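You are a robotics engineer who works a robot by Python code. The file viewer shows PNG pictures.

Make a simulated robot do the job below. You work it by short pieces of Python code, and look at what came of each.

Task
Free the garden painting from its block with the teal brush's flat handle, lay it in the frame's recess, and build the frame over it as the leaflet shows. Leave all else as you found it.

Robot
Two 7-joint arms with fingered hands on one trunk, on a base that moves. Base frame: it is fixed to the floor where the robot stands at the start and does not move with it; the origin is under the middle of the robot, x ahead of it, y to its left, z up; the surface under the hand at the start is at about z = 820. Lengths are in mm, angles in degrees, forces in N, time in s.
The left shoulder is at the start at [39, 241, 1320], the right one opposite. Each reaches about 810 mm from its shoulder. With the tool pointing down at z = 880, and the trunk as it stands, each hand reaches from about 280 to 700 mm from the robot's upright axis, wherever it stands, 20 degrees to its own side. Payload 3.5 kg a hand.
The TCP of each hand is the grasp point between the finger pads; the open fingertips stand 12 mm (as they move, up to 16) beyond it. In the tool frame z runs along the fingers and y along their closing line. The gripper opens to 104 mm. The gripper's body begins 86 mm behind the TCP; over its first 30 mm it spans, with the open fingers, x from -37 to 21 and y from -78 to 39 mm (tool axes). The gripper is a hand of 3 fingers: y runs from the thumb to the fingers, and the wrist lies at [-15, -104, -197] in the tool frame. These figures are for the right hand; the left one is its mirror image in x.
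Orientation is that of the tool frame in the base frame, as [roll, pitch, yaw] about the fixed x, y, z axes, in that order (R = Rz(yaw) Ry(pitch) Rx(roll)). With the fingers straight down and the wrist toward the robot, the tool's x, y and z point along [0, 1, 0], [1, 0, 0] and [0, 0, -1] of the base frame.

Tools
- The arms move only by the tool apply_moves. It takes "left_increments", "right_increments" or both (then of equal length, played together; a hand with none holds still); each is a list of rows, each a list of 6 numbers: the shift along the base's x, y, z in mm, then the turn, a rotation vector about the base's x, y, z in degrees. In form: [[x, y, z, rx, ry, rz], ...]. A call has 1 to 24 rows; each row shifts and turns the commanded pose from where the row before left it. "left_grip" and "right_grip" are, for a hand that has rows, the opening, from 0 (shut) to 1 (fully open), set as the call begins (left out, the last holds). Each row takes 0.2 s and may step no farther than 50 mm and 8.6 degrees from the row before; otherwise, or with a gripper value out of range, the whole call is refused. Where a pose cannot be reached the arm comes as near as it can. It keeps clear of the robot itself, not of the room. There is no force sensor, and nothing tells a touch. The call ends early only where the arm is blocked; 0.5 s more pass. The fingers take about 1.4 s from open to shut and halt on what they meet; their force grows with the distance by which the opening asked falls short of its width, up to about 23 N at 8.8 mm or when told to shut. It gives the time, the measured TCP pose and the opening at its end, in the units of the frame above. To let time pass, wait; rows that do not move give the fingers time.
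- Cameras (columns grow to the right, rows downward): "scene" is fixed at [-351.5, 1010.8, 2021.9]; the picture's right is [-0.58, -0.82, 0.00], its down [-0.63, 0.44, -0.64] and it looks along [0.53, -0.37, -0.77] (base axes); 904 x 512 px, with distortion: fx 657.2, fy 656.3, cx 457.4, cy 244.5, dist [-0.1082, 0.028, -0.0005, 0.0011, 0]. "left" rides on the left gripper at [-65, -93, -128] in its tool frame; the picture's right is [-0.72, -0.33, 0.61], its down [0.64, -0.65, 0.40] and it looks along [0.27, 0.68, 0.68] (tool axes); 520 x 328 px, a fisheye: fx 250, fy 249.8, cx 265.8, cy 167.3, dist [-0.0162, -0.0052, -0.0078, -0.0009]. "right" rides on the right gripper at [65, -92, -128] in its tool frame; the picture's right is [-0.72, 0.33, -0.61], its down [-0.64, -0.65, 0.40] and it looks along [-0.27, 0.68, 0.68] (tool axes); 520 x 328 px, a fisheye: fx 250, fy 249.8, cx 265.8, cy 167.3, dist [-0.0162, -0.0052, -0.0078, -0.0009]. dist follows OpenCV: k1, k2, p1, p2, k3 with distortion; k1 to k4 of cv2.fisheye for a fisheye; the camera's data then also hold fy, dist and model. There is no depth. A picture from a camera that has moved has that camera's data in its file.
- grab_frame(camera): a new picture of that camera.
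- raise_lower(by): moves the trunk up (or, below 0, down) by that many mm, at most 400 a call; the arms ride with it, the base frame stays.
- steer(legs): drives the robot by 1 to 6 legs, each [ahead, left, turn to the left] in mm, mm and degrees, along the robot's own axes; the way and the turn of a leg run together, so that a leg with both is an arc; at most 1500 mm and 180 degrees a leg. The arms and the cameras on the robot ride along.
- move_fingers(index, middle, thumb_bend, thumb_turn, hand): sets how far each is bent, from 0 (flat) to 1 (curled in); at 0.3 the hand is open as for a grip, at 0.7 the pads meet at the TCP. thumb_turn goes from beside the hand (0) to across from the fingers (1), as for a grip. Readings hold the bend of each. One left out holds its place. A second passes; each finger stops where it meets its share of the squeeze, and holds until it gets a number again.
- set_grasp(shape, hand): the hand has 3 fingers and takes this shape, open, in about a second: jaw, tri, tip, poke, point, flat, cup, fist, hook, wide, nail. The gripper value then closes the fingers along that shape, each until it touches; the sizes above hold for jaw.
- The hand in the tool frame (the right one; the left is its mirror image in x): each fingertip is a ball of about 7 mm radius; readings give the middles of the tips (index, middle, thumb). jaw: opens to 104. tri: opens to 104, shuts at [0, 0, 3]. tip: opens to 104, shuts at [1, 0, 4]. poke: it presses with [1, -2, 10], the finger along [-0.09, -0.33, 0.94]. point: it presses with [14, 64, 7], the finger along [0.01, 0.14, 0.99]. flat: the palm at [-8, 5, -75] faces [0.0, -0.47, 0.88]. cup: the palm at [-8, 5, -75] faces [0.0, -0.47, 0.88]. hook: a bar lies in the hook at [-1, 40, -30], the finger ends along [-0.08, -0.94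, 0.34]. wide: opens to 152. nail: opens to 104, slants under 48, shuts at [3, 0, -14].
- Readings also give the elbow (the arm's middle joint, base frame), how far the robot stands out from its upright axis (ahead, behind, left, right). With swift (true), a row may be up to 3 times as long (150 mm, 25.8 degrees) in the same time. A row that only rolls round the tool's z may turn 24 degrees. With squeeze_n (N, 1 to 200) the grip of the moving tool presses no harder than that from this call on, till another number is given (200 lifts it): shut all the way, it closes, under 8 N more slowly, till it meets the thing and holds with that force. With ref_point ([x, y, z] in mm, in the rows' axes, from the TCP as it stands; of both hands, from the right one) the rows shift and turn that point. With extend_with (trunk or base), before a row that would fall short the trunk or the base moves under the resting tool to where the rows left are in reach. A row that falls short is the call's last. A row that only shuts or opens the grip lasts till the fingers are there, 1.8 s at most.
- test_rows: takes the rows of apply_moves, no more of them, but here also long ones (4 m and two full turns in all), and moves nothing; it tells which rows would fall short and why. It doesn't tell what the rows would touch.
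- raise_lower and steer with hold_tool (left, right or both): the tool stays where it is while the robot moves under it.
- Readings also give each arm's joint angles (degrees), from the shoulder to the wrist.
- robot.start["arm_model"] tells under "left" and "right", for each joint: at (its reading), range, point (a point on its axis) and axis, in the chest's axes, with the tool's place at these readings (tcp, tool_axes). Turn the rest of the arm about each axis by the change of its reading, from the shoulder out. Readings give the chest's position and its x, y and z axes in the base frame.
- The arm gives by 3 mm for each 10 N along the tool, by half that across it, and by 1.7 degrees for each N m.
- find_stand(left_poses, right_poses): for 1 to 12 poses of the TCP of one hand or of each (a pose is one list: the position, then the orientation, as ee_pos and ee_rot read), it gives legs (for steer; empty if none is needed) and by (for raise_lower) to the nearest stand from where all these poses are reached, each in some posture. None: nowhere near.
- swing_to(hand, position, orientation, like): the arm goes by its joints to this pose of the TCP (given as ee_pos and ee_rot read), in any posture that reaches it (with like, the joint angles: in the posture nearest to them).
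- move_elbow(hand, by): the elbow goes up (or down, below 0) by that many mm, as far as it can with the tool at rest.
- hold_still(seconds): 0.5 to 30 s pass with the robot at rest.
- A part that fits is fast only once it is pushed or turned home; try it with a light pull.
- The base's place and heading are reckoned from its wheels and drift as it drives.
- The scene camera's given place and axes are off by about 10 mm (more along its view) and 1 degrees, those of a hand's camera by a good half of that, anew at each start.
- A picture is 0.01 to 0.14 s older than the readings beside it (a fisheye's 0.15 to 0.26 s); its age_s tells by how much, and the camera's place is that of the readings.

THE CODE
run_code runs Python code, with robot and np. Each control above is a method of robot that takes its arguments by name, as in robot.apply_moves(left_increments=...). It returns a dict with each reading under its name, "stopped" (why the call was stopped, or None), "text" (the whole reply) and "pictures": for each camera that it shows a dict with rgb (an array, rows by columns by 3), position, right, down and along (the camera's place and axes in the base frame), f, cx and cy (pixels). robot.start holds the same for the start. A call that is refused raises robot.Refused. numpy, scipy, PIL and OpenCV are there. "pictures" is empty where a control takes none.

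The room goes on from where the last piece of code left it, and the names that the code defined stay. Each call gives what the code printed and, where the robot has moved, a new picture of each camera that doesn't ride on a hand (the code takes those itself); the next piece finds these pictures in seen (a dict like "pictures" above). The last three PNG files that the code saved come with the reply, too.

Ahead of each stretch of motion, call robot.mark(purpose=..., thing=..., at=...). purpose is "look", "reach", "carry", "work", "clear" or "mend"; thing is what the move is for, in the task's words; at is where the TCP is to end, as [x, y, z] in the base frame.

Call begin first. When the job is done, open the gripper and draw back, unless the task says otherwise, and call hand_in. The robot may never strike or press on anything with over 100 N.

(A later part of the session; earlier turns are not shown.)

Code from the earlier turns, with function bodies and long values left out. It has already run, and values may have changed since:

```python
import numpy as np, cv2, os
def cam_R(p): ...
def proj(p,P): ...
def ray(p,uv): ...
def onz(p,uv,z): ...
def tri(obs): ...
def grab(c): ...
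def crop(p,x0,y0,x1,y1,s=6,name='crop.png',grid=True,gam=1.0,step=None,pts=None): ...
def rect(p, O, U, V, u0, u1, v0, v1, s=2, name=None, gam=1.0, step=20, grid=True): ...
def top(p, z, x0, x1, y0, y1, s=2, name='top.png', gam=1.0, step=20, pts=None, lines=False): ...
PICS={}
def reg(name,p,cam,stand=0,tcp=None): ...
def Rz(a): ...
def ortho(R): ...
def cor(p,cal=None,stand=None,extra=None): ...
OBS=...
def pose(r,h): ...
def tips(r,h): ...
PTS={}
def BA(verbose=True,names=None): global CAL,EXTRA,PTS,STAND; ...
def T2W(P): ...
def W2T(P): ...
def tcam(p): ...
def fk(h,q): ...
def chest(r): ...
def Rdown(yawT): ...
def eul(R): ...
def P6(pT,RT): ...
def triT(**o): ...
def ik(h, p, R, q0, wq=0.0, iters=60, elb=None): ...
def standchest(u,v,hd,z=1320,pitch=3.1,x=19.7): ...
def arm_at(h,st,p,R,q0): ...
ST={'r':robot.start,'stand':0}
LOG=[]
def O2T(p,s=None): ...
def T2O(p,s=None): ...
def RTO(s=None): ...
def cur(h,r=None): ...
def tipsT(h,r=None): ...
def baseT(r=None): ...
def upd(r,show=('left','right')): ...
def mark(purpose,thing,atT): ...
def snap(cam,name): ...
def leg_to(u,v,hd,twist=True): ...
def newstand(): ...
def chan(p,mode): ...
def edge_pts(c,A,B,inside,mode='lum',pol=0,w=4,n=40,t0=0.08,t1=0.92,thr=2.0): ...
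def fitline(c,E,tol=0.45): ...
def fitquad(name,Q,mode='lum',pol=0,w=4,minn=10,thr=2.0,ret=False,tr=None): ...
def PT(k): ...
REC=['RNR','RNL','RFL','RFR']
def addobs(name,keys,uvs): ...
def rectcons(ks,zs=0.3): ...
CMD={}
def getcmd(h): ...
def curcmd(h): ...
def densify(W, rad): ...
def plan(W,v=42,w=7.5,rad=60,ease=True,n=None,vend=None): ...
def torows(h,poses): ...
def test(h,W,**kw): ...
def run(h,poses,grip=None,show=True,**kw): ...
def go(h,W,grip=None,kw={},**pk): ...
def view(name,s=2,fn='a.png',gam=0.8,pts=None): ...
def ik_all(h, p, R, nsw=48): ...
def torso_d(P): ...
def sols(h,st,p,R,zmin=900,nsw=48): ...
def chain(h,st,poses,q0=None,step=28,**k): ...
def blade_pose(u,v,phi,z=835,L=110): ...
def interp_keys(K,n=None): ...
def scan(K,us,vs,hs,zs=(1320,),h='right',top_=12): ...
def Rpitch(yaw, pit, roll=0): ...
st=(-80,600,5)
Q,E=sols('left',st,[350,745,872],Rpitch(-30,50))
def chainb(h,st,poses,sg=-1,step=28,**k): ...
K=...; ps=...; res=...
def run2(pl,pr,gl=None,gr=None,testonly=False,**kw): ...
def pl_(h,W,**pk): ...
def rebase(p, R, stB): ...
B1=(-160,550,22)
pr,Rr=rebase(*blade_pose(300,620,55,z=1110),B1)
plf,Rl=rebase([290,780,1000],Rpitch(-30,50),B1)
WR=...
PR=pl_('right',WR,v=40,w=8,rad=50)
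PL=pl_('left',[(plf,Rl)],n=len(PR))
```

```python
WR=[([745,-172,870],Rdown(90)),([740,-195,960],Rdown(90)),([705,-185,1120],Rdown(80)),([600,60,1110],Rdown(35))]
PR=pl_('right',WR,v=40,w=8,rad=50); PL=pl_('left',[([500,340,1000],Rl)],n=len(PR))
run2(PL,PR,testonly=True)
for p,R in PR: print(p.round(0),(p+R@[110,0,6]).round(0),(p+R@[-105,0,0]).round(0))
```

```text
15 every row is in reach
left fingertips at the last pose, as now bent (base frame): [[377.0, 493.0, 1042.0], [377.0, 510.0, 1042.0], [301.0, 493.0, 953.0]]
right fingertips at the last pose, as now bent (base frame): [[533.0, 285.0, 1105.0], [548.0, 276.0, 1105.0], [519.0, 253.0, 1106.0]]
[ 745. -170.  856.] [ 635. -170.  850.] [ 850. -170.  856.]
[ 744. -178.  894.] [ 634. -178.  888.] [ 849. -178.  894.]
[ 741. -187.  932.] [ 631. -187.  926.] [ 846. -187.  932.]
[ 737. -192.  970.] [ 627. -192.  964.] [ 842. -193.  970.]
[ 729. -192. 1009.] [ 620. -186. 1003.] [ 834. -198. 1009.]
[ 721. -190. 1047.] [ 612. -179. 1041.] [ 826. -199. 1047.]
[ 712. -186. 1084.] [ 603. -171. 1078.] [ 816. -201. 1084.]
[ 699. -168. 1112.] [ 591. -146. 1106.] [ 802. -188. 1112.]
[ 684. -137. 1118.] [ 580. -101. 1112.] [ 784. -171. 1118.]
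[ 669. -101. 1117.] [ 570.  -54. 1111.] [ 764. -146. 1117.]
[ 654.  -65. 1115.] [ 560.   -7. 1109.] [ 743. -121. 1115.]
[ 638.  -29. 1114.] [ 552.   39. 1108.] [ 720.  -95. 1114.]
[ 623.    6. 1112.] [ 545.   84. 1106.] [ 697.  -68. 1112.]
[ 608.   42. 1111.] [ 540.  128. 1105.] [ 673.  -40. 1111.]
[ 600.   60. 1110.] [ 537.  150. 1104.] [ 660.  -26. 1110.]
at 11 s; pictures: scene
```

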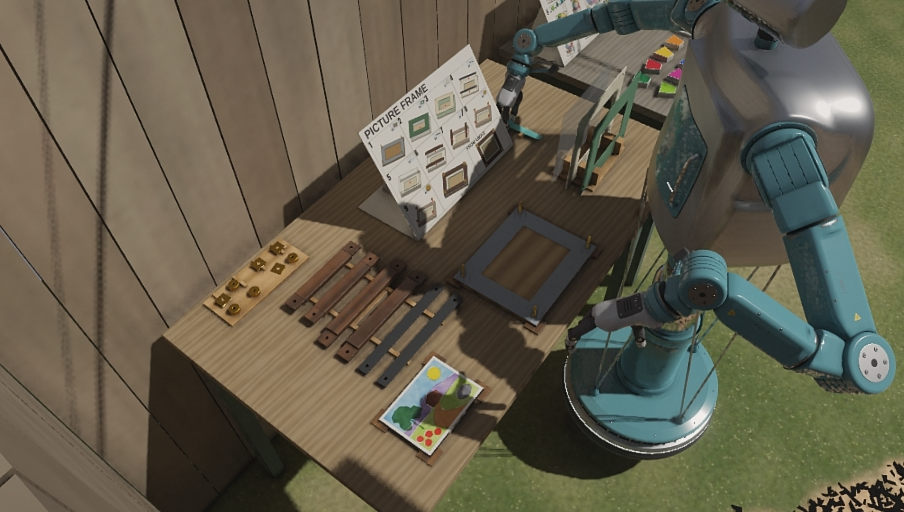

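```python
mark('carry','teal brush',[600,60,1110])
run2(PL,PR,gl=0.25)
snap('right','R6');snap('left','L6');snap('scene','S6')
view('R6',fn='a.png'); view('L6',fn='b.png')
print(ST['r']['right_fingertips'])
```

```text
left t 14.8 [499.1 340.2 998.7] z [ 0.733 -0.22  -0.644] y [ 0.617 -0.185  0.765] w 26.5 elb [  30.  328. 1060.] q [18, 26, -23, 89, 109, -33, -80]
right t 14.8 [ 598.5   59.3 1109.7] z [-0.003 -0.002 -1.   ] y [ 0.819  0.574 -0.003] w 0.0 elb [ 573. -270. 1207.] q [59, 46, -53, 129, 42, -98, 63]
   err [array([-0.9,  0.2, -1.3]), array([-1.5, -0.7, -0.3])]
[[6.9, 4.4, 4.0], [-12.4, 0.5, 2.7], [-1.6, 1.6, -0.5]]
at 15 s; pictures: scene, a.png, b.png
```

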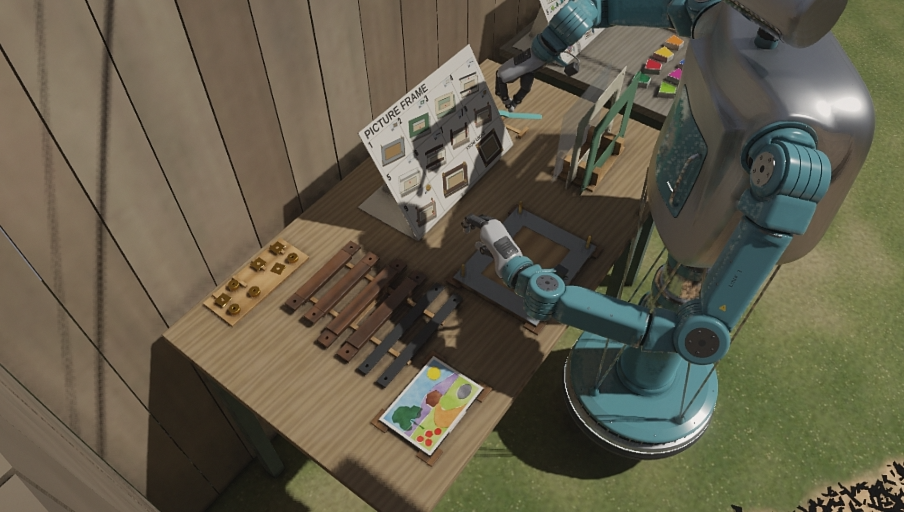

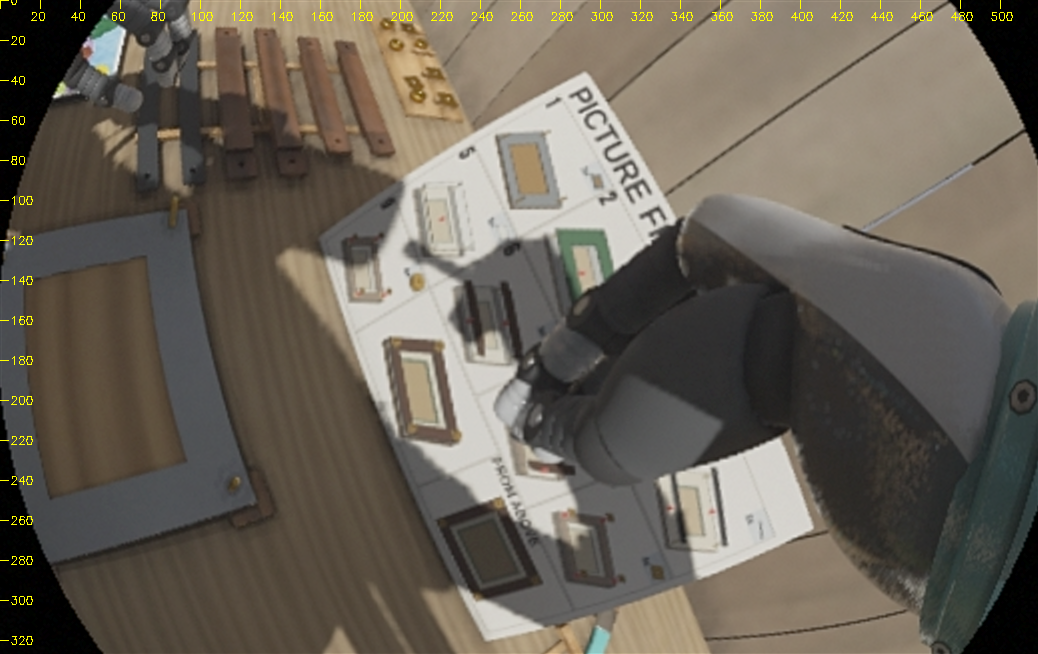

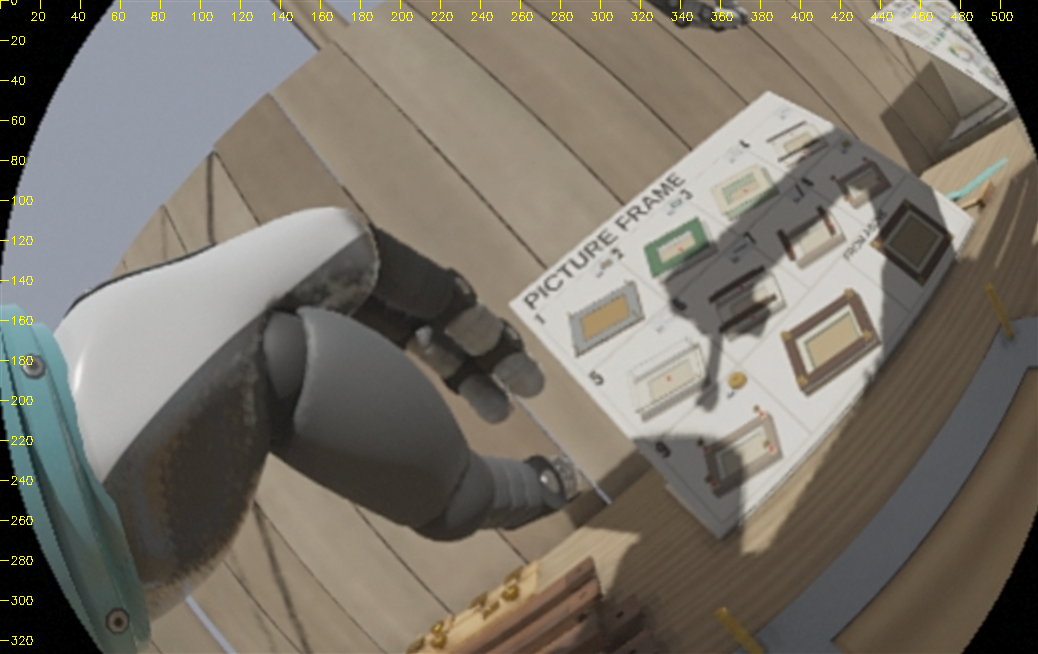

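```python
crop(PICS['S6'],480,85,570,160,s=12,name='a.png',gam=0.8)
crop(PICS['L6'],440,60,520,130,s=12,name='b.png',gam=0.8)
crop(PICS['R6'],250,280,340,327,s=12,name='c.png',gam=0.8)
for r in LOG[-3:]: print(r['right_fingertips'],r['right_bend'],r['right_grip_width'])
```

```text
[[6.1, 30.3, 4.0], [-11.4, 30.0, 4.2], [0.1, -31.1, 3.5]] [0.52, 0.52, 0.51, 1.0] 46.5
[[6.1, 13.4, 4.2], [-10.8, 14.1, 3.3], [-0.4, -21.3, 2.9]] [0.65, 0.65, 0.6, 1.0] 19.0
[[6.9, 4.4, 4.0], [-12.4, 0.5, 2.7], [-1.6, 1.6, -0.5]] [0.71, 0.72, 0.72, 1.0] 0.0
at 15 s; pictures: a.png, b.png, c.png
```

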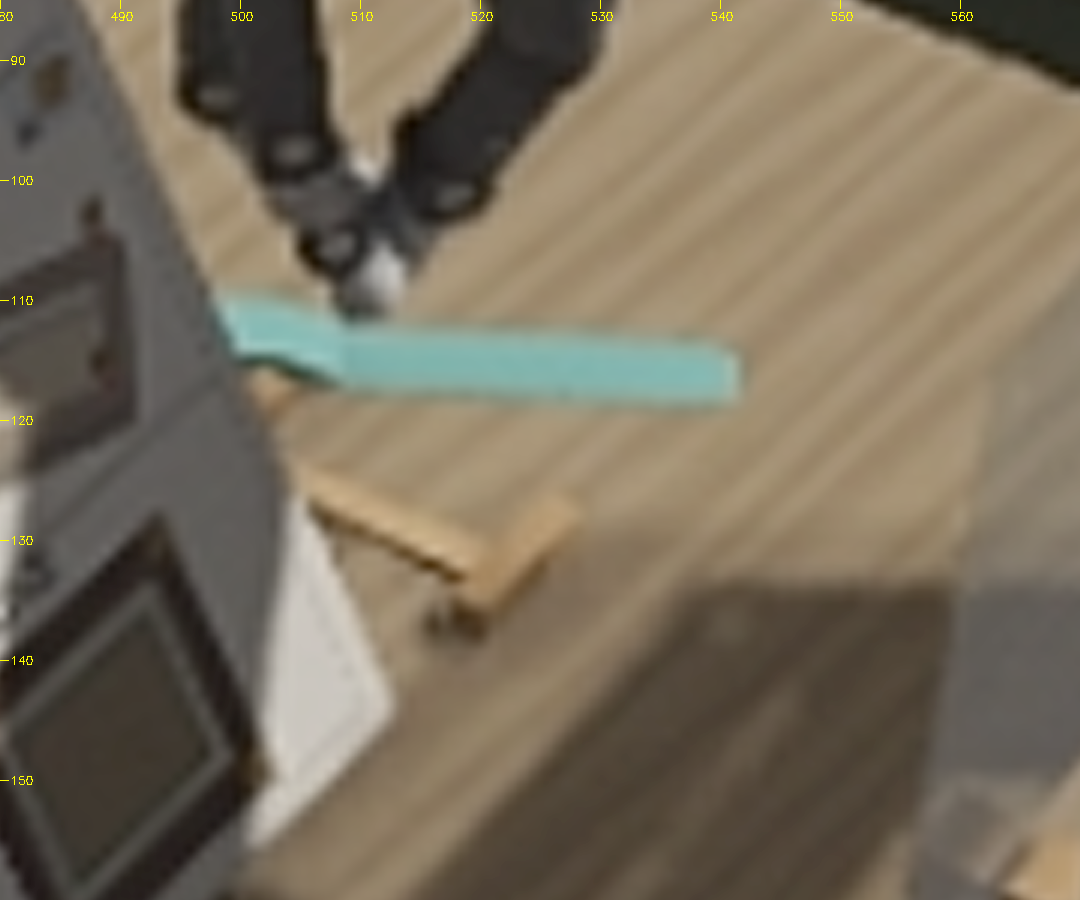

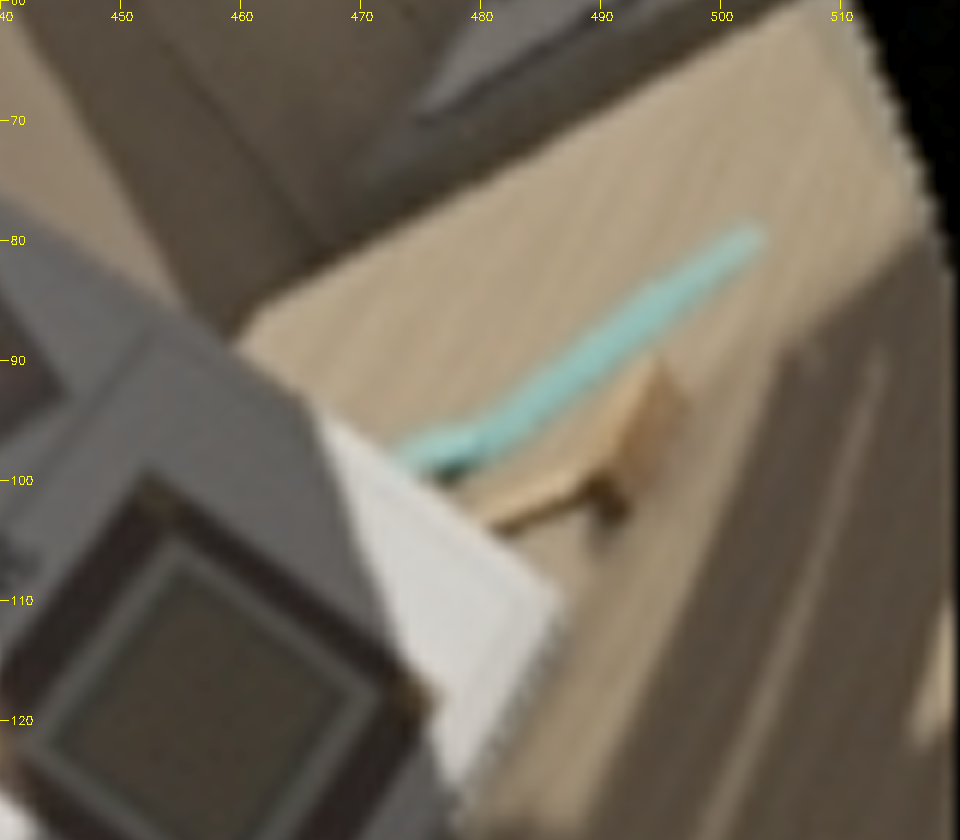

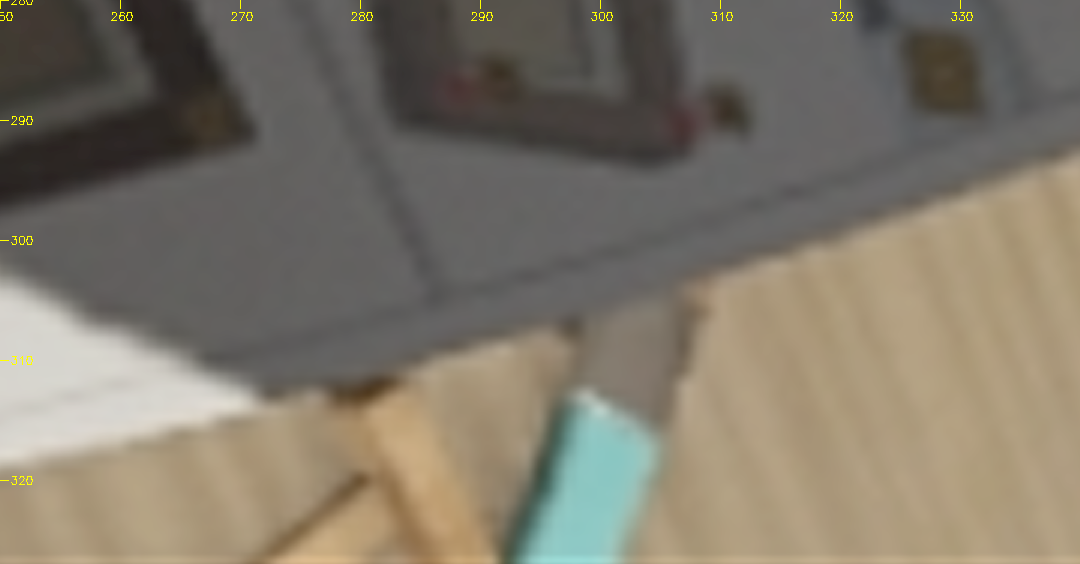

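```python
addobs('R6',REC,fitquad('R6',[PT(k) for k in REC],'rb',1,w=4))
print('tip',triT(S6=(541.5,116),L6=(503,79.5)))
print('junction',triT(S6=(508,114.5),L6=(480,97)))
print('ferrule',onz(tcam('R6'),[(301.5,314.5)],832),onz(tcam('R6'),[(301.5,314.5)],838))
crop(PICS['R6'],0,80,260,327,s=4.5,name='a.png',gam=0.6,pts=proj(tcam('R6'),[PT(k) for k in PTS]))
crop(PICS['L6'],240,30,520,327,s=4,name='b.png',gam=0.7,pts=proj(tcam('L6'),[PT(k) for k in PTS]))
```

```text
R6 [(40, np.float64(0.19)), (40, np.float64(0.17)), (40, np.float64(0.08)), (40, np.float64(0.09))] [[1.4, 0.6], [0.6, 0.5], [1.3, 0.3], [1.6, 0.0]]
tip (array([ 690.5, -261.8,  819.6]), [array([-1.4,  0.1]), array([ 0.8, -1. ])])
junction (array([ 767.8, -208.5,  823.3]), [array([-0.8,  0.2]), array([ 0.4, -0.7])])
ferrule [[ 815.72026012 -181.24376464  832.        ]] [[ 810.80895487 -177.61396563  838.        ]]
at 15 s; pictures: a.png, b.png
```

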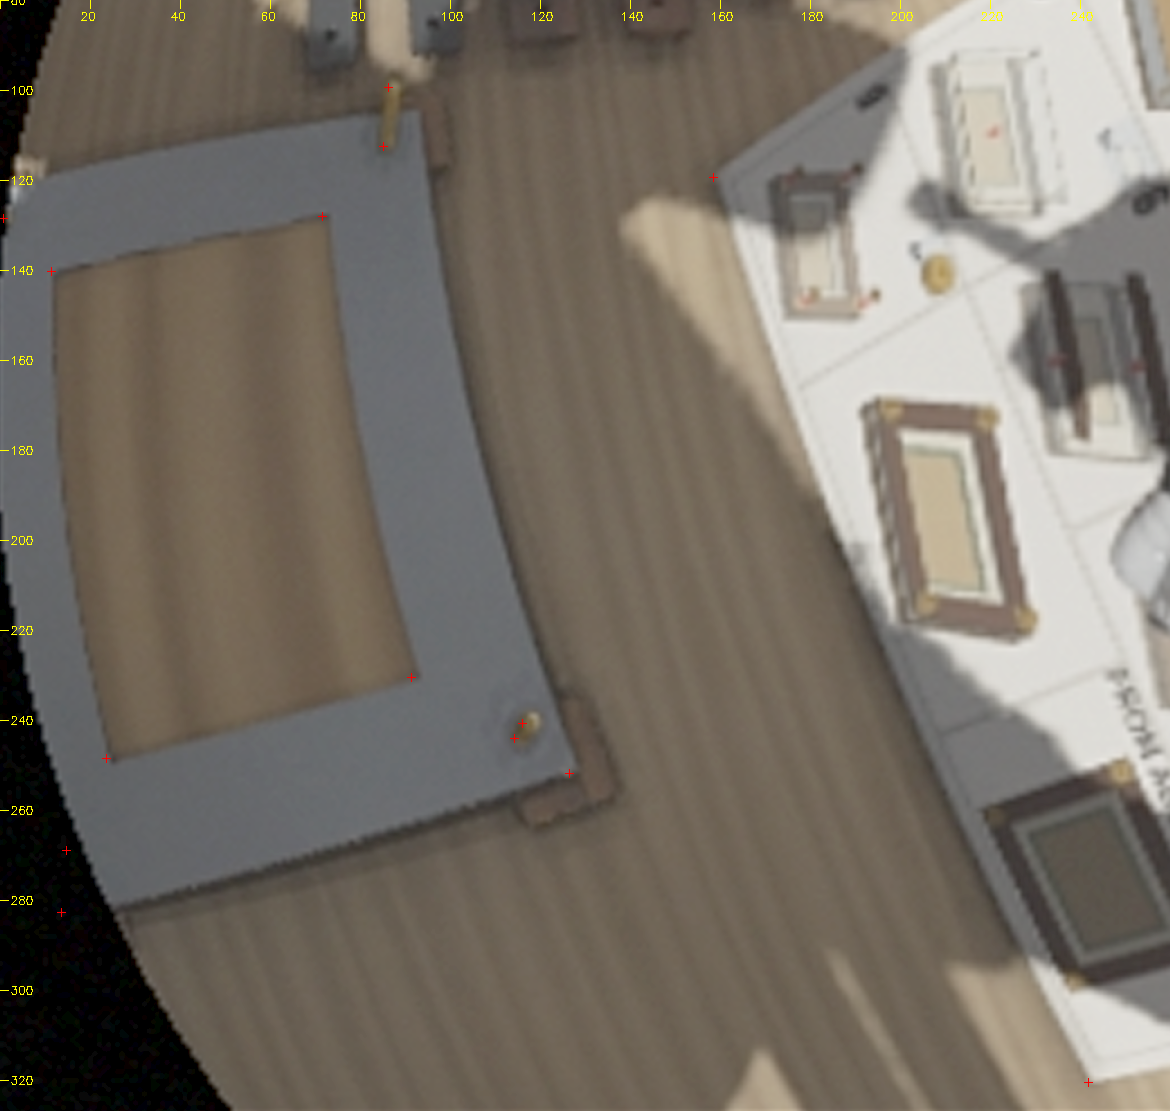

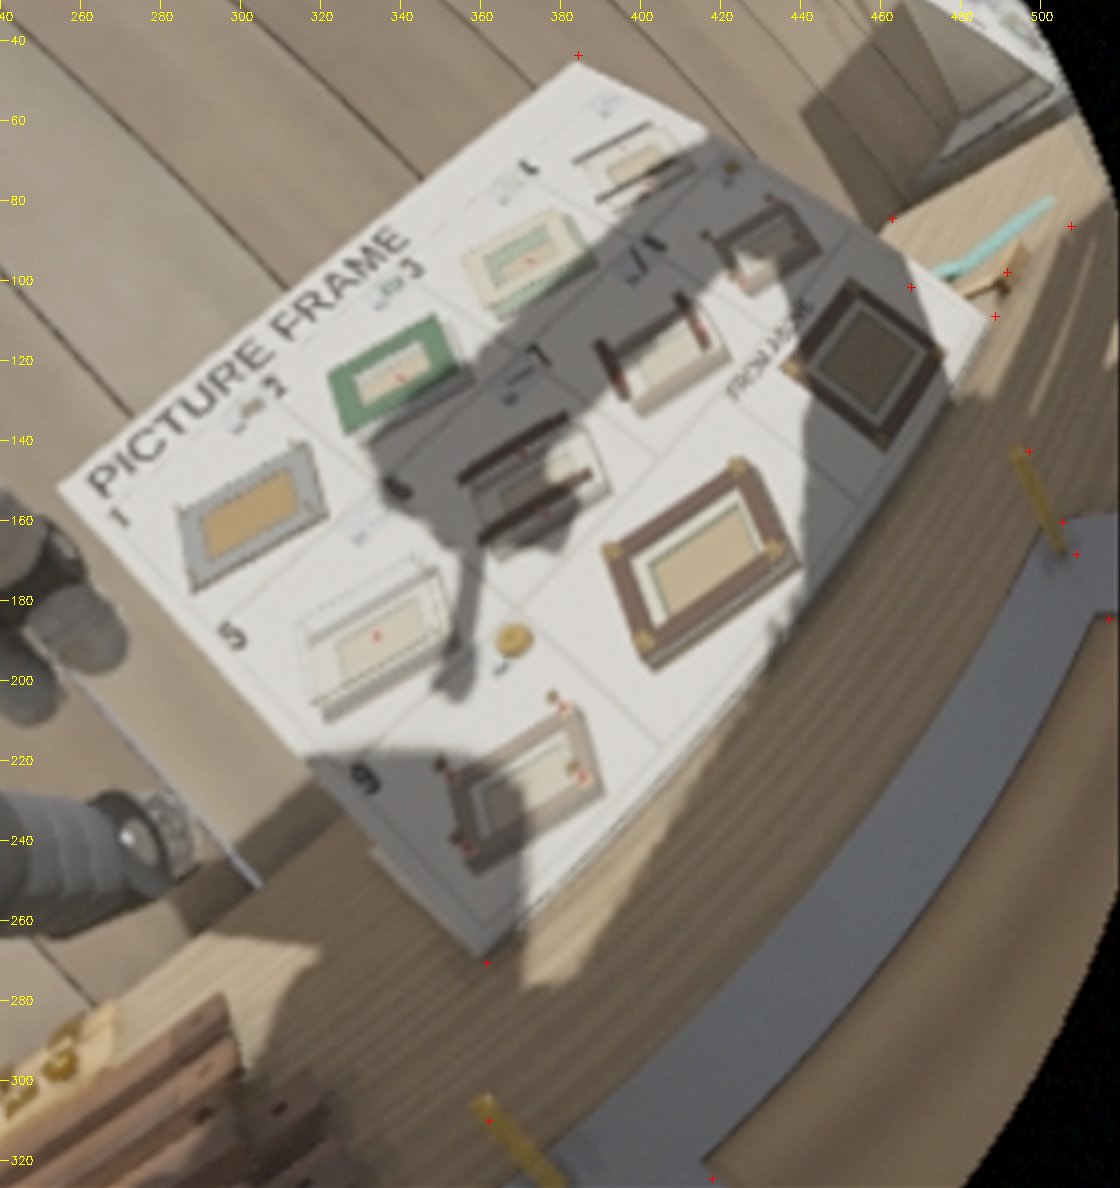

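```python
addobs('L6',['lfTR','lfBR','pFRt','pFRb','pFLt','RFL','RFR','lfTL'],[(384.3,45.3),(486.5,110),(494.7,143.5),(505.7,168),(361,306),(415,319.5),(513,183.5),(254,151.5)])
OBS['lfTL']['S0']=(357.8,132.7)
addobs('R6',['lfTL','lfBL','lfBR','pFRb','pFRt','OFR','pFLb','pFLt','OFL'],[(293,35.5),(159.5,118.3),(243,320),(116,243),(118,240.5),(128,251.5),(86,112),(87.5,99.5),(93.3,104.3)])
addobs('S1',['OFL','ONR','ONL'],[(452.5,276.7),(596,246.3),(536,325.3)]); addobs('L1',['OFL','ONL'],[(397.3,46.7),(421.3,134.5)]); addobs('R1',['ONL'],[(64.2,222.7)])
OBS['lfBR'].pop('R2'); OBS.pop('gBL'); PTS.pop('gBL')
sol=BA()
for k in PTS: print(k,PT(k).round(1))
print('tip',triT(S6=(541.5,116),L6=(503,79.5)))
print('junction',triT(S6=(508,114.5),L6=(480,97)))
print('ferrule',onz(tcam('R6'),[(301.5,314.5)],832))
```

```text
known S0 [-0.6  1.2]
  known R0 [-1.6 -0.3]
  known R0 [-1.7 -1.3]
cost 45.50280283523067 324 147
scene [-7.86 -0.49  5.88  0.23  0.36  0.38]
left [ 2.99  0.15  4.28  0.59 -0.59 -0.49]
right [-0.14  0.28  5.84  0.76  0.32  0.06]
stand 1 [ 1.82  2.43 -1.73]
lfBL [682.2 309.4 823.8]
lfBR [ 685.  -110.   824.9]
lfTR [ 835.1 -109.7 1083.8]
RFR [501.9 128.5 831.9]
RNR [371.8 128.7 831.9]
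RNL [372.  309.1 831.9]
RFL [502.1 309.  832. ]
OFR [546.1  82.3 831.8]
ONR [326.5  83.4 831.7]
pFRb [531.4  99.6 831.9]
pFRt [531.4  99.2 870.2]
pFLb [531.5 337.9 832. ]
pFLt [531.6 337.4 870.2]
pNLb [342.6 339.1 832. ]
tabFR [ 971.7 -408.   821.4]
aNR [334.1 541.6 830.4]
aNL [334.2 717.8 830.4]
aFL [460.  717.7 830.4]
aFR [459.9 541.5 830.4]
pNRb [341.4 101.9 835.9]
btip [ 633.5 -167.5  832.4]
rest1L [ 687.1 -149.   830.6]
ferr [ 782.9 -165.9  840.3]
lfTL [ 831.5  311.2 1084.4]
OFL [547.7 354.2 831.3]
ONL [326.6 354.6 830.6]
tip (array([ 688.7, -267. ,  817.2]), [array([-0.5,  0. ]), array([ 0.3, -0.3])])
junction (array([ 767.2, -213.9,  819.9]), [array([-0.1,  0. ]), array([ 0. , -0.1])])
ferrule [[ 812.69078401 -180.85527266  832.        ]]
at 15 s; pictures: none, as the robot has not moved
```

```python
print(baseT())
for st in [(131,-44,35,1320),(160,-60,50,1320),(160,-90,55,1320),(160,-90,55,1270),(160,-60,45,1260),(150,-90,60,1270),(160,-110,65,1320),(150,-110,65,1280)]:
    Q,E=sols('right',st,[797,-194,831],Rdown(124),zmin=1130)
    Q=Q[Q[:,5]<0] if len(Q) else Q
    print(st,len(Q),Q[len(Q)//2].round(0) if len(Q) else None,E.max(0).round(0) if len(E) else None)
print(robot.find_stand(right_poses=[list(T2O([797,-194,831]))+list(eul(RTO()@Rdown(124)))]))
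```

```text
[128.07525122 -40.18037548  35.37065492]
(131, -44, 35, 1320) 0 None None
(160, -60, 50, 1320) 0 None None
(160, -90, 55, 1320) 24 [  46.   36.  105.   32.  -38. -100. -151.] [ 658. -184. 1212.]
(160, -90, 55, 1270) 15 [  76.   41.  138.   50.  -93.  -90. -165.] [ 672. -140. 1219.]
(160, -60, 45, 1260) 13 [  78.   36.  139.   41.  -99.  -89. -158.] [ 649. -166. 1198.]
(150, -90, 60, 1270) 12 [  71.   48.  140.   47.  -92.  -92. -165.] [ 666. -137. 1216.]
(160, -110, 65, 1320) 19 [  43.   41.  121.   41.  -47. -102. -158.] [ 678. -153. 1231.]
(150, -110, 65, 1280) 13 [  63.   48.  137.   48.  -81.  -96. -166.] [ 672. -135. 1228.]
{'stopped': None, 'text': 'legs: []\nby: -400.0', 'legs': [], 'by': -400.0, 'pictures': {}}
at 17 s; pictures: scene
```

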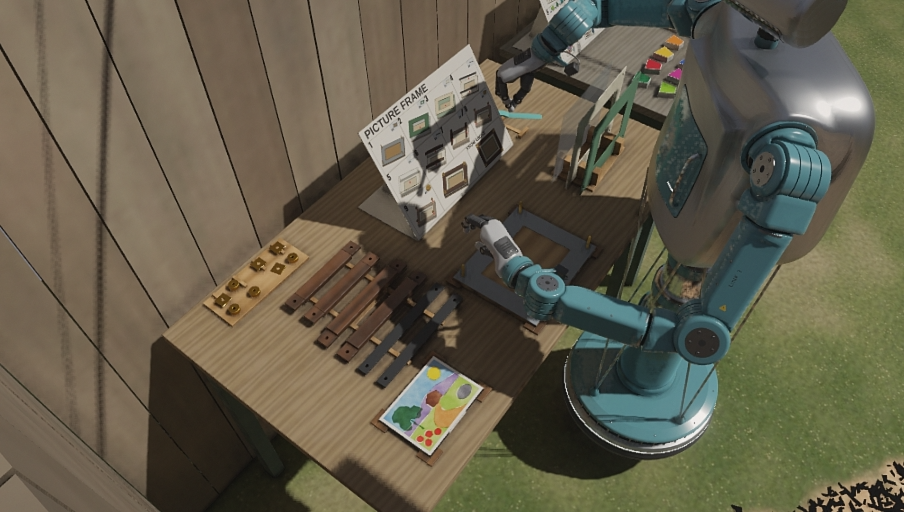

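```python
np.set_printoptions(suppress=True,linewidth=160)
for st in [(158,-80,55,1280),(158,-70,48,1270)]:
  print(st)
  for p in ([770,-220,950],[797,-194,831]):
    Q,E=sols('right',st,p,Rdown(124),zmin=1130,nsw=24); print(np.c_[Q,E][Q[:,2]<0].round(0))
```

```text
(158, -80, 55, 1280)
[[ 142.  114. -138.   75.  109.  -90. -101.  580. -391. 1185.]
 [ 155.  121. -138.   75.   98. -100.  -98.  573. -377. 1148.]
 [ -56.  128.  -46.   75. -134.  -74. -166.  672. -202. 1349.]
 [ -45.  122.  -43.   75. -148.  -68. -158.  665. -240. 1357.]
 [  52.  100.  -87.   75.  148.  -68. -118.  616. -372. 1296.]
 [  98.  102. -120.   75.  134.  -74. -111.  602. -388. 1262.]
 [ 125.  108. -135.   75.  121.  -82. -105.  590. -395. 1224.]
 [ 142.  114. -138.   75.  -71.   90.   79.  580. -391. 1185.]
 [ 155.  121. -138.   75.  -82.  100.   82.  573. -377. 1148.]
 [ -56.  128.  -46.   75.   46.   74.   14.  672. -202. 1349.]
 [ -45.  122.  -43.   75.   32.   68.   22.  665. -240. 1357.]
 [ -33.  115.  -42.   75.   16.   65.   31.  655. -279. 1356.]
 [ -17.  109.  -44.   75.    0.   63.   42.  643. -316. 1345.]
 [   8.  103.  -56.   75.  -16.   65.   52.  630. -348. 1324.]
 [  52.  100.  -87.   75.  -32.   68.   62.  616. -372. 1296.]
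 [  98.  102. -120.   75.  -46.   74.   69.  602. -388. 1262.]
 [ 125.  108. -135.   75.  -59.   82.   75.  590. -395. 1224.]]
[[   5.   66.  -15.   45.  116.  -80. -119.  620. -315. 1151.]
 [  26.   75.  -62.   45.  145.  -71. -127.  641. -305. 1188.]
 [  12.   71.  -35.   45.  130.  -75. -122.  630. -313. 1170.]
 [   5.   66.  -15.   45.  -64.   80.   61.  620. -315. 1151.]
 [  67.   74. -130.   45.   -3.   67.   41.  660. -276. 1215.]
 [  48.   76.  -97.   45.  -19.   68.   47.  651. -293. 1204.]
 [  26.   75.  -62.   45.  -35.   71.   53.  641. -305. 1188.]
 [  12.   71.  -35.   45.  -50.   75.   58.  630. -313. 1170.]]
(158, -70, 48, 1270)
[[ -59.  134.  -38.   72. -137.  -75. -161.  657. -218. 1342.]
 [ -51.  127.  -31.   72. -151.  -69. -153.  651. -255. 1348.]
 [ -13.   95.  -17.   72.  146.  -71. -115.  608. -379. 1280.]
 [ -59.  134.  -38.   72.   43.   75.   19.  657. -218. 1342.]
 [ -51.  127.  -31.   72.   29.   69.   27.  651. -255. 1348.]
 [ -44.  120.  -25.   72.   13.   66.   36.  642. -293. 1344.]
 [ -36.  112.  -20.   72.   -3.   65.   46.  632. -327. 1331.]
 [ -28.  104.  -15.   72.  -19.   67.   56.  620. -357. 1309.]
 [ -13.   95.  -17.   72.  -34.   71.   65.  608. -379. 1280.]]
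[[  28.   62.  -34.   41.  112.  -83. -118.  614. -311. 1140.]
 [  61.   68. -107.   41.  157.  -72. -130.  640. -296. 1188.]
 [  48.   68.  -80.   41.  142.  -74. -125.  631. -306. 1174.]
 [  36.   66.  -55.   41.  127.  -78. -121.  623. -311. 1157.]
 [  28.   62.  -34.   41.  -68.   83.   62.  614. -311. 1140.]
 [  72.   65. -131.   41.   -7.   70.   45.  647. -282. 1200.]
 [  61.   68. -107.   41.  -23.   72.   50.  640. -296. 1188.]
 [  48.   68.  -80.   41.  -38.   74.   55.  631. -306. 1174.]
 [  36.   66.  -55.   41.  -53.   78.   59.  623. -311. 1157.]]
at 17 s; pictures: none, as the robot has not moved
```

```python
def drive(u,v,hd,show=('left','right'),**k):
    leg=leg_to(u,v,hd); r=robot.steer(legs=[leg],**k); newstand(); upd(r,show); print('leg',leg,'base',baseT().round(1)); return r
def lift(by):
    r=robot.raise_lower(by=by); CMD.clear(); upd(r); print('chest',O2T(r['chest position']).round(1),'pitch',np.degrees(np.arcsin(-r['chest axes'][0][2])).round(2),r['trunk travel left (down, up)']); return r
mark('mend','teal brush',[795,-195,831])
drive(156,-70,49,show=()); lift(-45)
snap('right','R7');snap('left','L7');snap('scene','S7')
view('R7',fn='a.png',pts=[PT(k) for k in PTS]); view('L7',fn='b.png',pts=[PT(k) for k in PTS])
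```

```text
leg [0.7, -40.9, 13.6] base [149.1 -70.2  49.3]
left t 19.9 [417.9 392.  954.4] z [ 0.764 -0.033 -0.644] y [ 0.643 -0.03   0.765] w 26.5 elb [ -6. 231. 992.] q [14, 16, -9, 91, 94, -44, -75]
right t 19.9 [ 581.7  144.3 1065.8] z [-0.001 -0.001 -1.   ] y [ 0.652  0.758 -0.002] w 0.0 elb [ 622. -160. 1112.] q [49, 38, -39, 131, 36, -107, 54]
chest [ 170.5  -49.6 1275.8] pitch 4.49 [-370.0, 384.0]
at 20 s; pictures: scene, a.png, b.png
```

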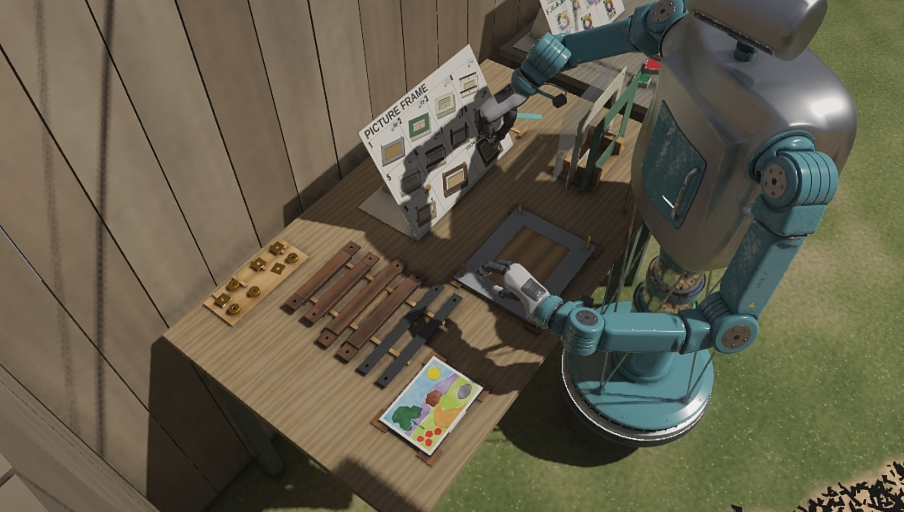

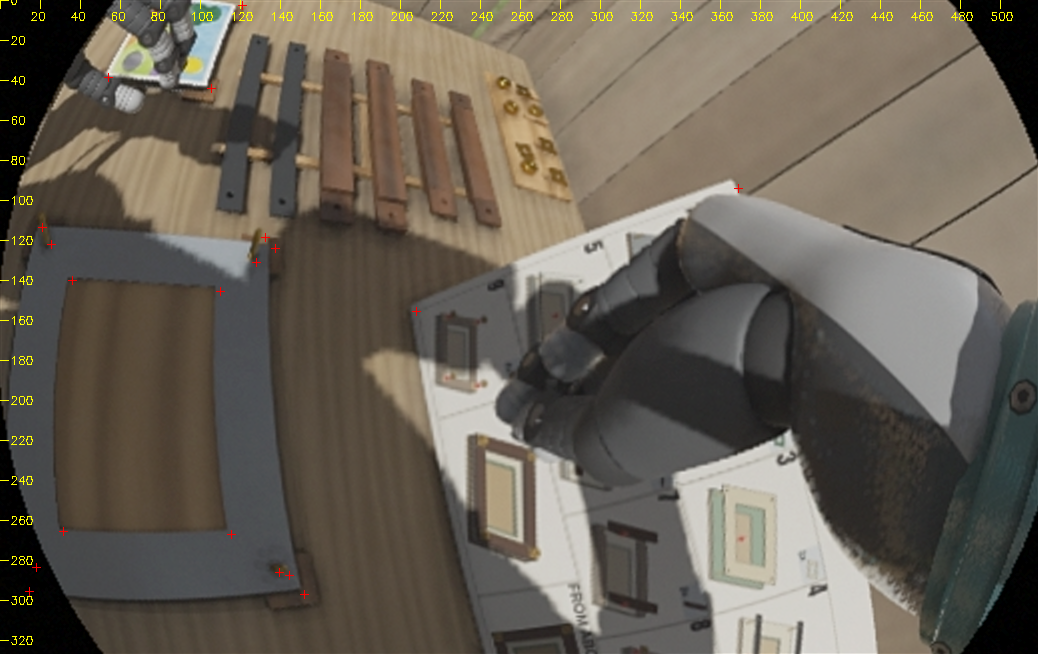

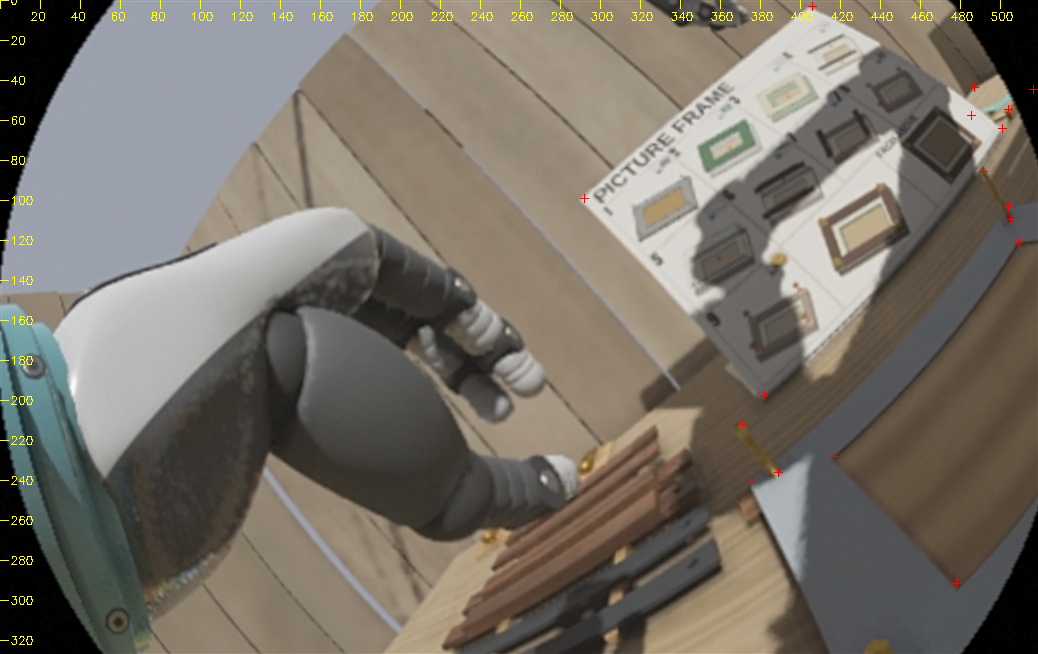

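```python
addobs('R7',REC,fitquad('R7',[PT(k) for k in REC],'rb',1,w=6))
addobs('L7',REC,fitquad('L7',[PT(k) for k in REC],'rb',1,w=4))
addobs('R7',['lfTL','lfBL'],[(366,89.3),(205.5,153.3)]); addobs('L7',['lfTL'],[(290.3,100)])
sol=BA(); print(baseT())
W=[([700,-150,1060],Rdown(95)),([775,-220,945],Rdown(124))]
test('right',W,rad=100); test('right',W+[([797,-194,831],Rdown(124))],rad=100)
```

```text
R7 [(40, np.float64(0.15)), (40, np.float64(0.15)), (40, np.float64(0.1)), (40, np.float64(0.09))] [[-2.2, -1.3], [-2.3, -1.1], [-2.7, -1.9], [-2.6, -2.3]]
L7 [None, (40, np.float64(0.12)), (40, np.float64(0.09)), None] [None, None, [-0.7, 1.9], None]
  known S0 [-0.6  1.3]
  known R0 [-1.7 -0.4]
  known R0 [-1.8 -1.5]
cost 48.784169405238 355 162
scene [-7.49 -0.48  5.83  0.23  0.38  0.38]
left [ 3.07  0.33  3.87  0.57 -0.53 -0.48]
right [0.05 0.53 5.66 0.73 0.34 0.02]
stand 1 [ 1.95  2.41 -1.72]
stand 2 [ 2.81  5.03 -2.27]
[150.2491157  -69.55327379  48.73101282]
13 rows: every row is in reach
right fingertips at the last pose, as now bent (base frame): [[793.0, 74.0, 940.0], [805.0, 87.0, 941.0], [799.0, 80.0, 944.0]]
15 rows: every row is in reach
right fingertips at the last pose, as now bent (base frame): [[804.0, 107.0, 826.0], [816.0, 120.0, 827.0], [810.0, 112.0, 830.0]]
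at 23 s; pictures: scene
```

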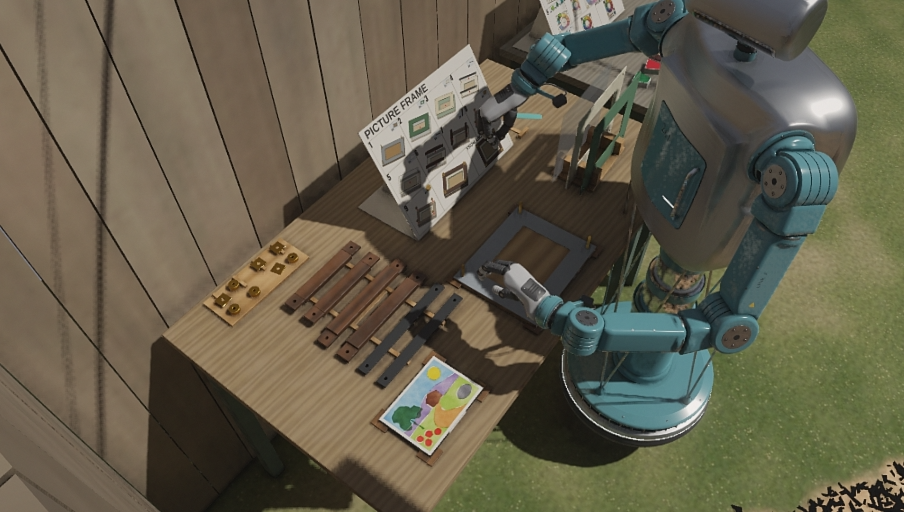

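```python
def chestT(r=None):
    cp,cR=chest(r or ST['r']); return O2T(cp),RTO().T@cR
def simarm(h,poses,q=None,pr=True):
    cp,cR=chestT(); q=np.array(ST['r'][h+'_joint angles'] if q is None else q,float); out=[]
    for p,R in poses:
        q,e=ik(h,cR.T@(p-cp),cR.T@R,q); pts=fk(h,q)[2]@cR.T+cp; out.append((q,e,pts))
        if pr: print(p.round(0),'q',q.round(0),'e',round(e,1),'elb',pts[3].round(0),'wr',pts[5].round(0))
    return out
o=simarm('right',pl_('right',W+[([797,-194,831],Rdown(124))],rad=100))
```

```text
[ 593.  121. 1065.] q [  46.   43.  -35.  133.   40. -103.   51.] e 0.0 elb [ 624. -193. 1116.] wr [ 540.   30. 1263.]
[ 608.   82. 1065.] q [ 38.  54. -27. 137.  49. -94.  44.] e 0.2 elb [ 627. -255. 1134.] wr [ 566.  -14. 1262.]
[ 623.   43. 1064.] q [ 27.  68. -17. 138.  59. -80.  36.] e 0.0 elb [ 620. -320. 1171.] wr [ 592.  -57. 1261.]
[ 639.    4. 1063.] q [ -4.  77.  12. 136.  69. -67.  23.] e 0.0 elb [ 600. -373. 1207.] wr [ 618.  -99. 1260.]
[ 654.  -35. 1062.] q [-18.  67.  32. 133.  78. -74.   2.] e 0.0 elb [ 567. -392. 1168.] wr [ 645. -140. 1260.]
[ 670.  -74. 1062.] q [-22.  61.  42. 128.  85. -79. -15.] e 0.2 elb [ 544. -402. 1147.] wr [ 672. -179. 1259.]
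[ 686. -111. 1058.] q [-24.  58.  48. 121.  92. -85. -31.] e 0.1 elb [ 532. -407. 1140.] wr [ 701. -216. 1255.]
[ 703. -142. 1046.] q [-25.  57.  50. 113.  96. -89. -46.] e 0.1 elb [ 530. -409. 1140.] wr [ 730. -244. 1243.]
[ 723. -170. 1023.] q [-25.  58.  48. 103.  99. -92. -61.] e 0.1 elb [ 534. -408. 1143.] wr [ 763. -268. 1220.]
[ 743. -190.  994.] q [-23.  61.  42.  91. 101. -93. -76.] e 0.1 elb [ 546. -403. 1151.] wr [ 795. -282. 1192.]
[ 760. -205.  965.] q [-17.  65.  31.  80. 103. -93. -90.] e 0.0 elb [ 564. -392. 1161.] wr [ 824. -289. 1162.]
[ 774. -211.  932.] q [  -7.   68.   16.   69.  105.  -92. -101.] e 0.0 elb [ 581. -375. 1163.] wr [ 845. -289. 1129.]
[ 785. -208.  891.] q [   5.   65.    3.   59.  102.  -91. -108.] e 0.1 elb [ 591. -352. 1148.] wr [ 856. -286. 1089.]
[ 793. -199.  851.] q [  16.   60.   -5.   48.   97.  -90. -114.] e 0.0 elb [ 599. -319. 1128.] wr [ 864. -277. 1048.]
[ 797. -194.  831.] q [  22.   57.   -8.   40.   94.  -90. -118.] e 0.1 elb [ 605. -298. 1121.] wr [ 868. -272. 1028.]
at 23 s; pictures: none, as the robot has not moved
```

```python
r=robot.move_elbow(hand='right',by=90); upd(r,('right',))
o=simarm('right',pl_('right',W,rad=100),pr=False); print(min(x[2][3][2] for x in o))
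go('right',W,grip=0.42,rad=100)
snap('right','R8'); view('R8',fn='a.png',pts=[PT(k) for k in PTS])
top(tcam('R8'),822,650,900,-320,-90,s=4,name='b.png',step=10,gam=0.7)
```

```text
right t 25.7 [ 584.9  140.9 1064.4] z [ 0.    -0.002 -1.   ] y [ 0.661  0.75  -0.002] w 0.0 elb [ 660. -185. 1201.] q [71, 50, -66, 131, 46, -93, 71]
1205.145080089147
right t 28.8 [ 775.6 -220.   945.5] z [-0.005  0.001 -1.   ] y [-0.563  0.827  0.003] w 41.2 elb [ 604. -377. 1262.] q [67, 91, -91, 70, 139, -75, -113]
   err [0.6 0.  0.5] [0.05 0.28 0.23]
at 29 s; pictures: scene, a.png, b.png
```

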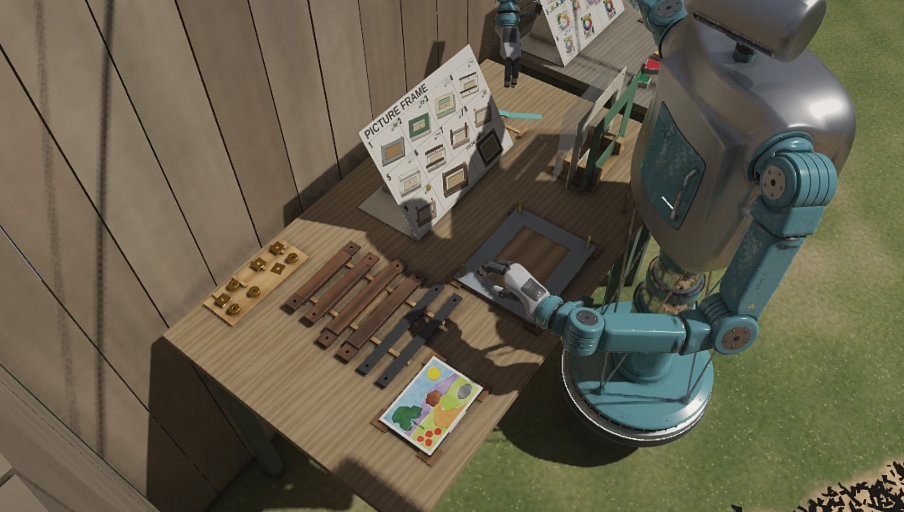

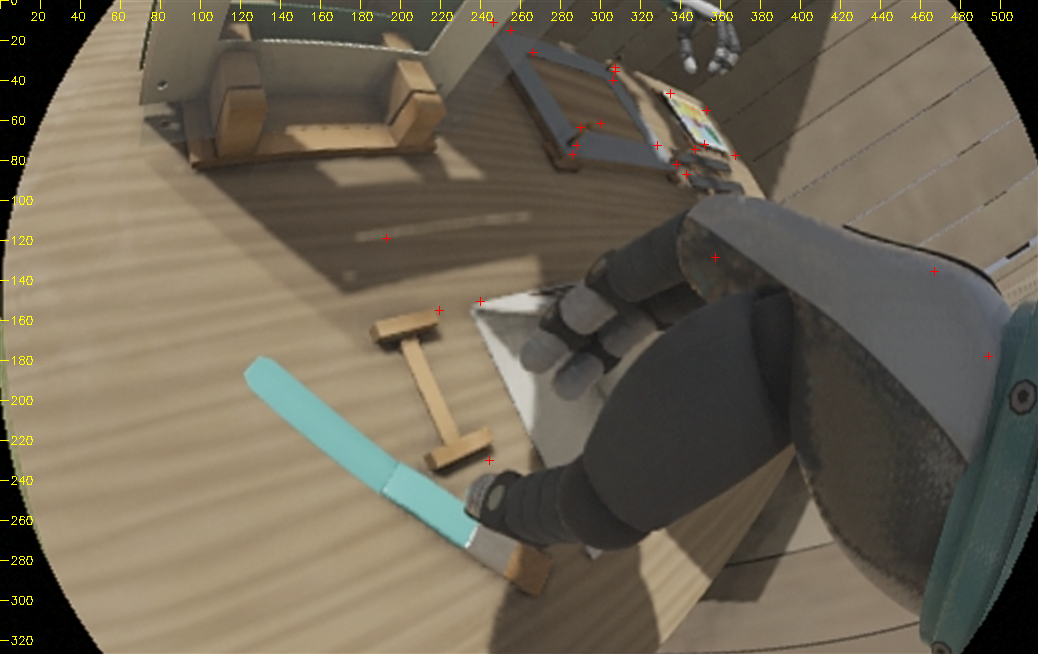

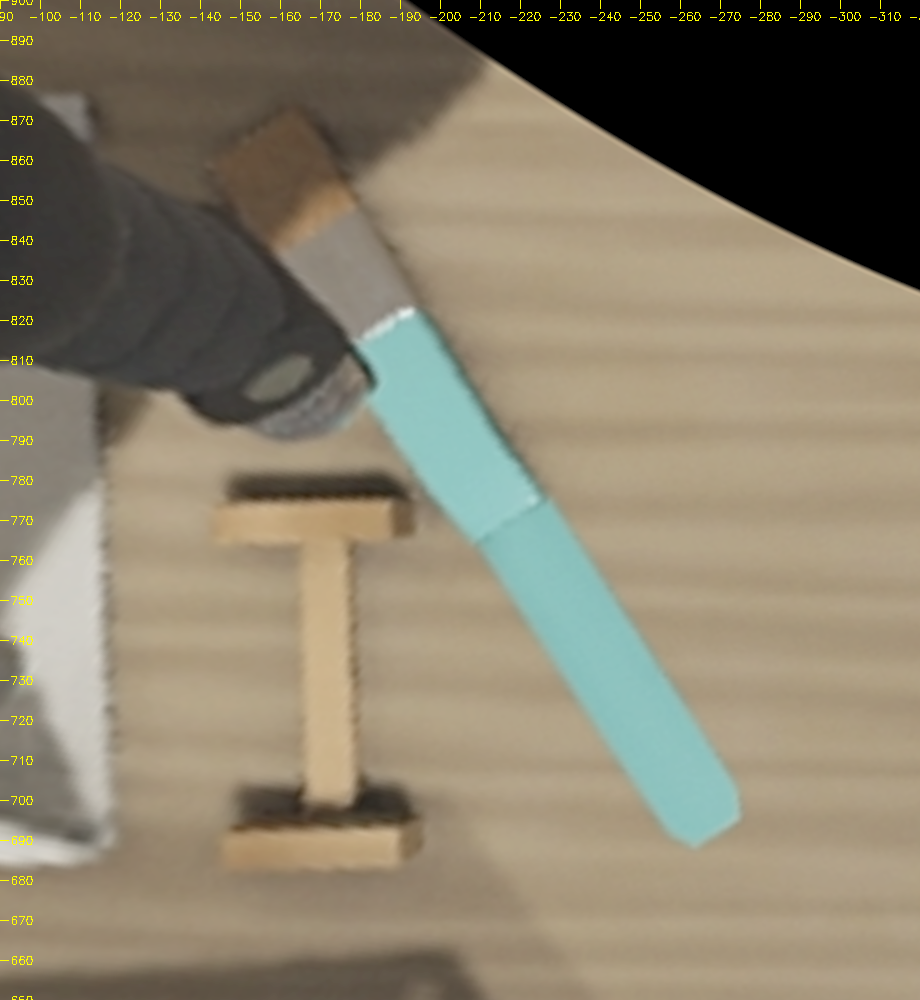

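```python
crop(PICS['R8'],175,210,285,305,s=11,name='a.png',gam=1.2)
crop(PICS['R4'],230,170,310,250,s=12,name='b.png',gam=0.6)
crop(PICS['R5'],230,170,310,250,s=12,name='c.png',gam=0.6)
```

```text
at 29 s; pictures: a.png, b.png, c.png
```

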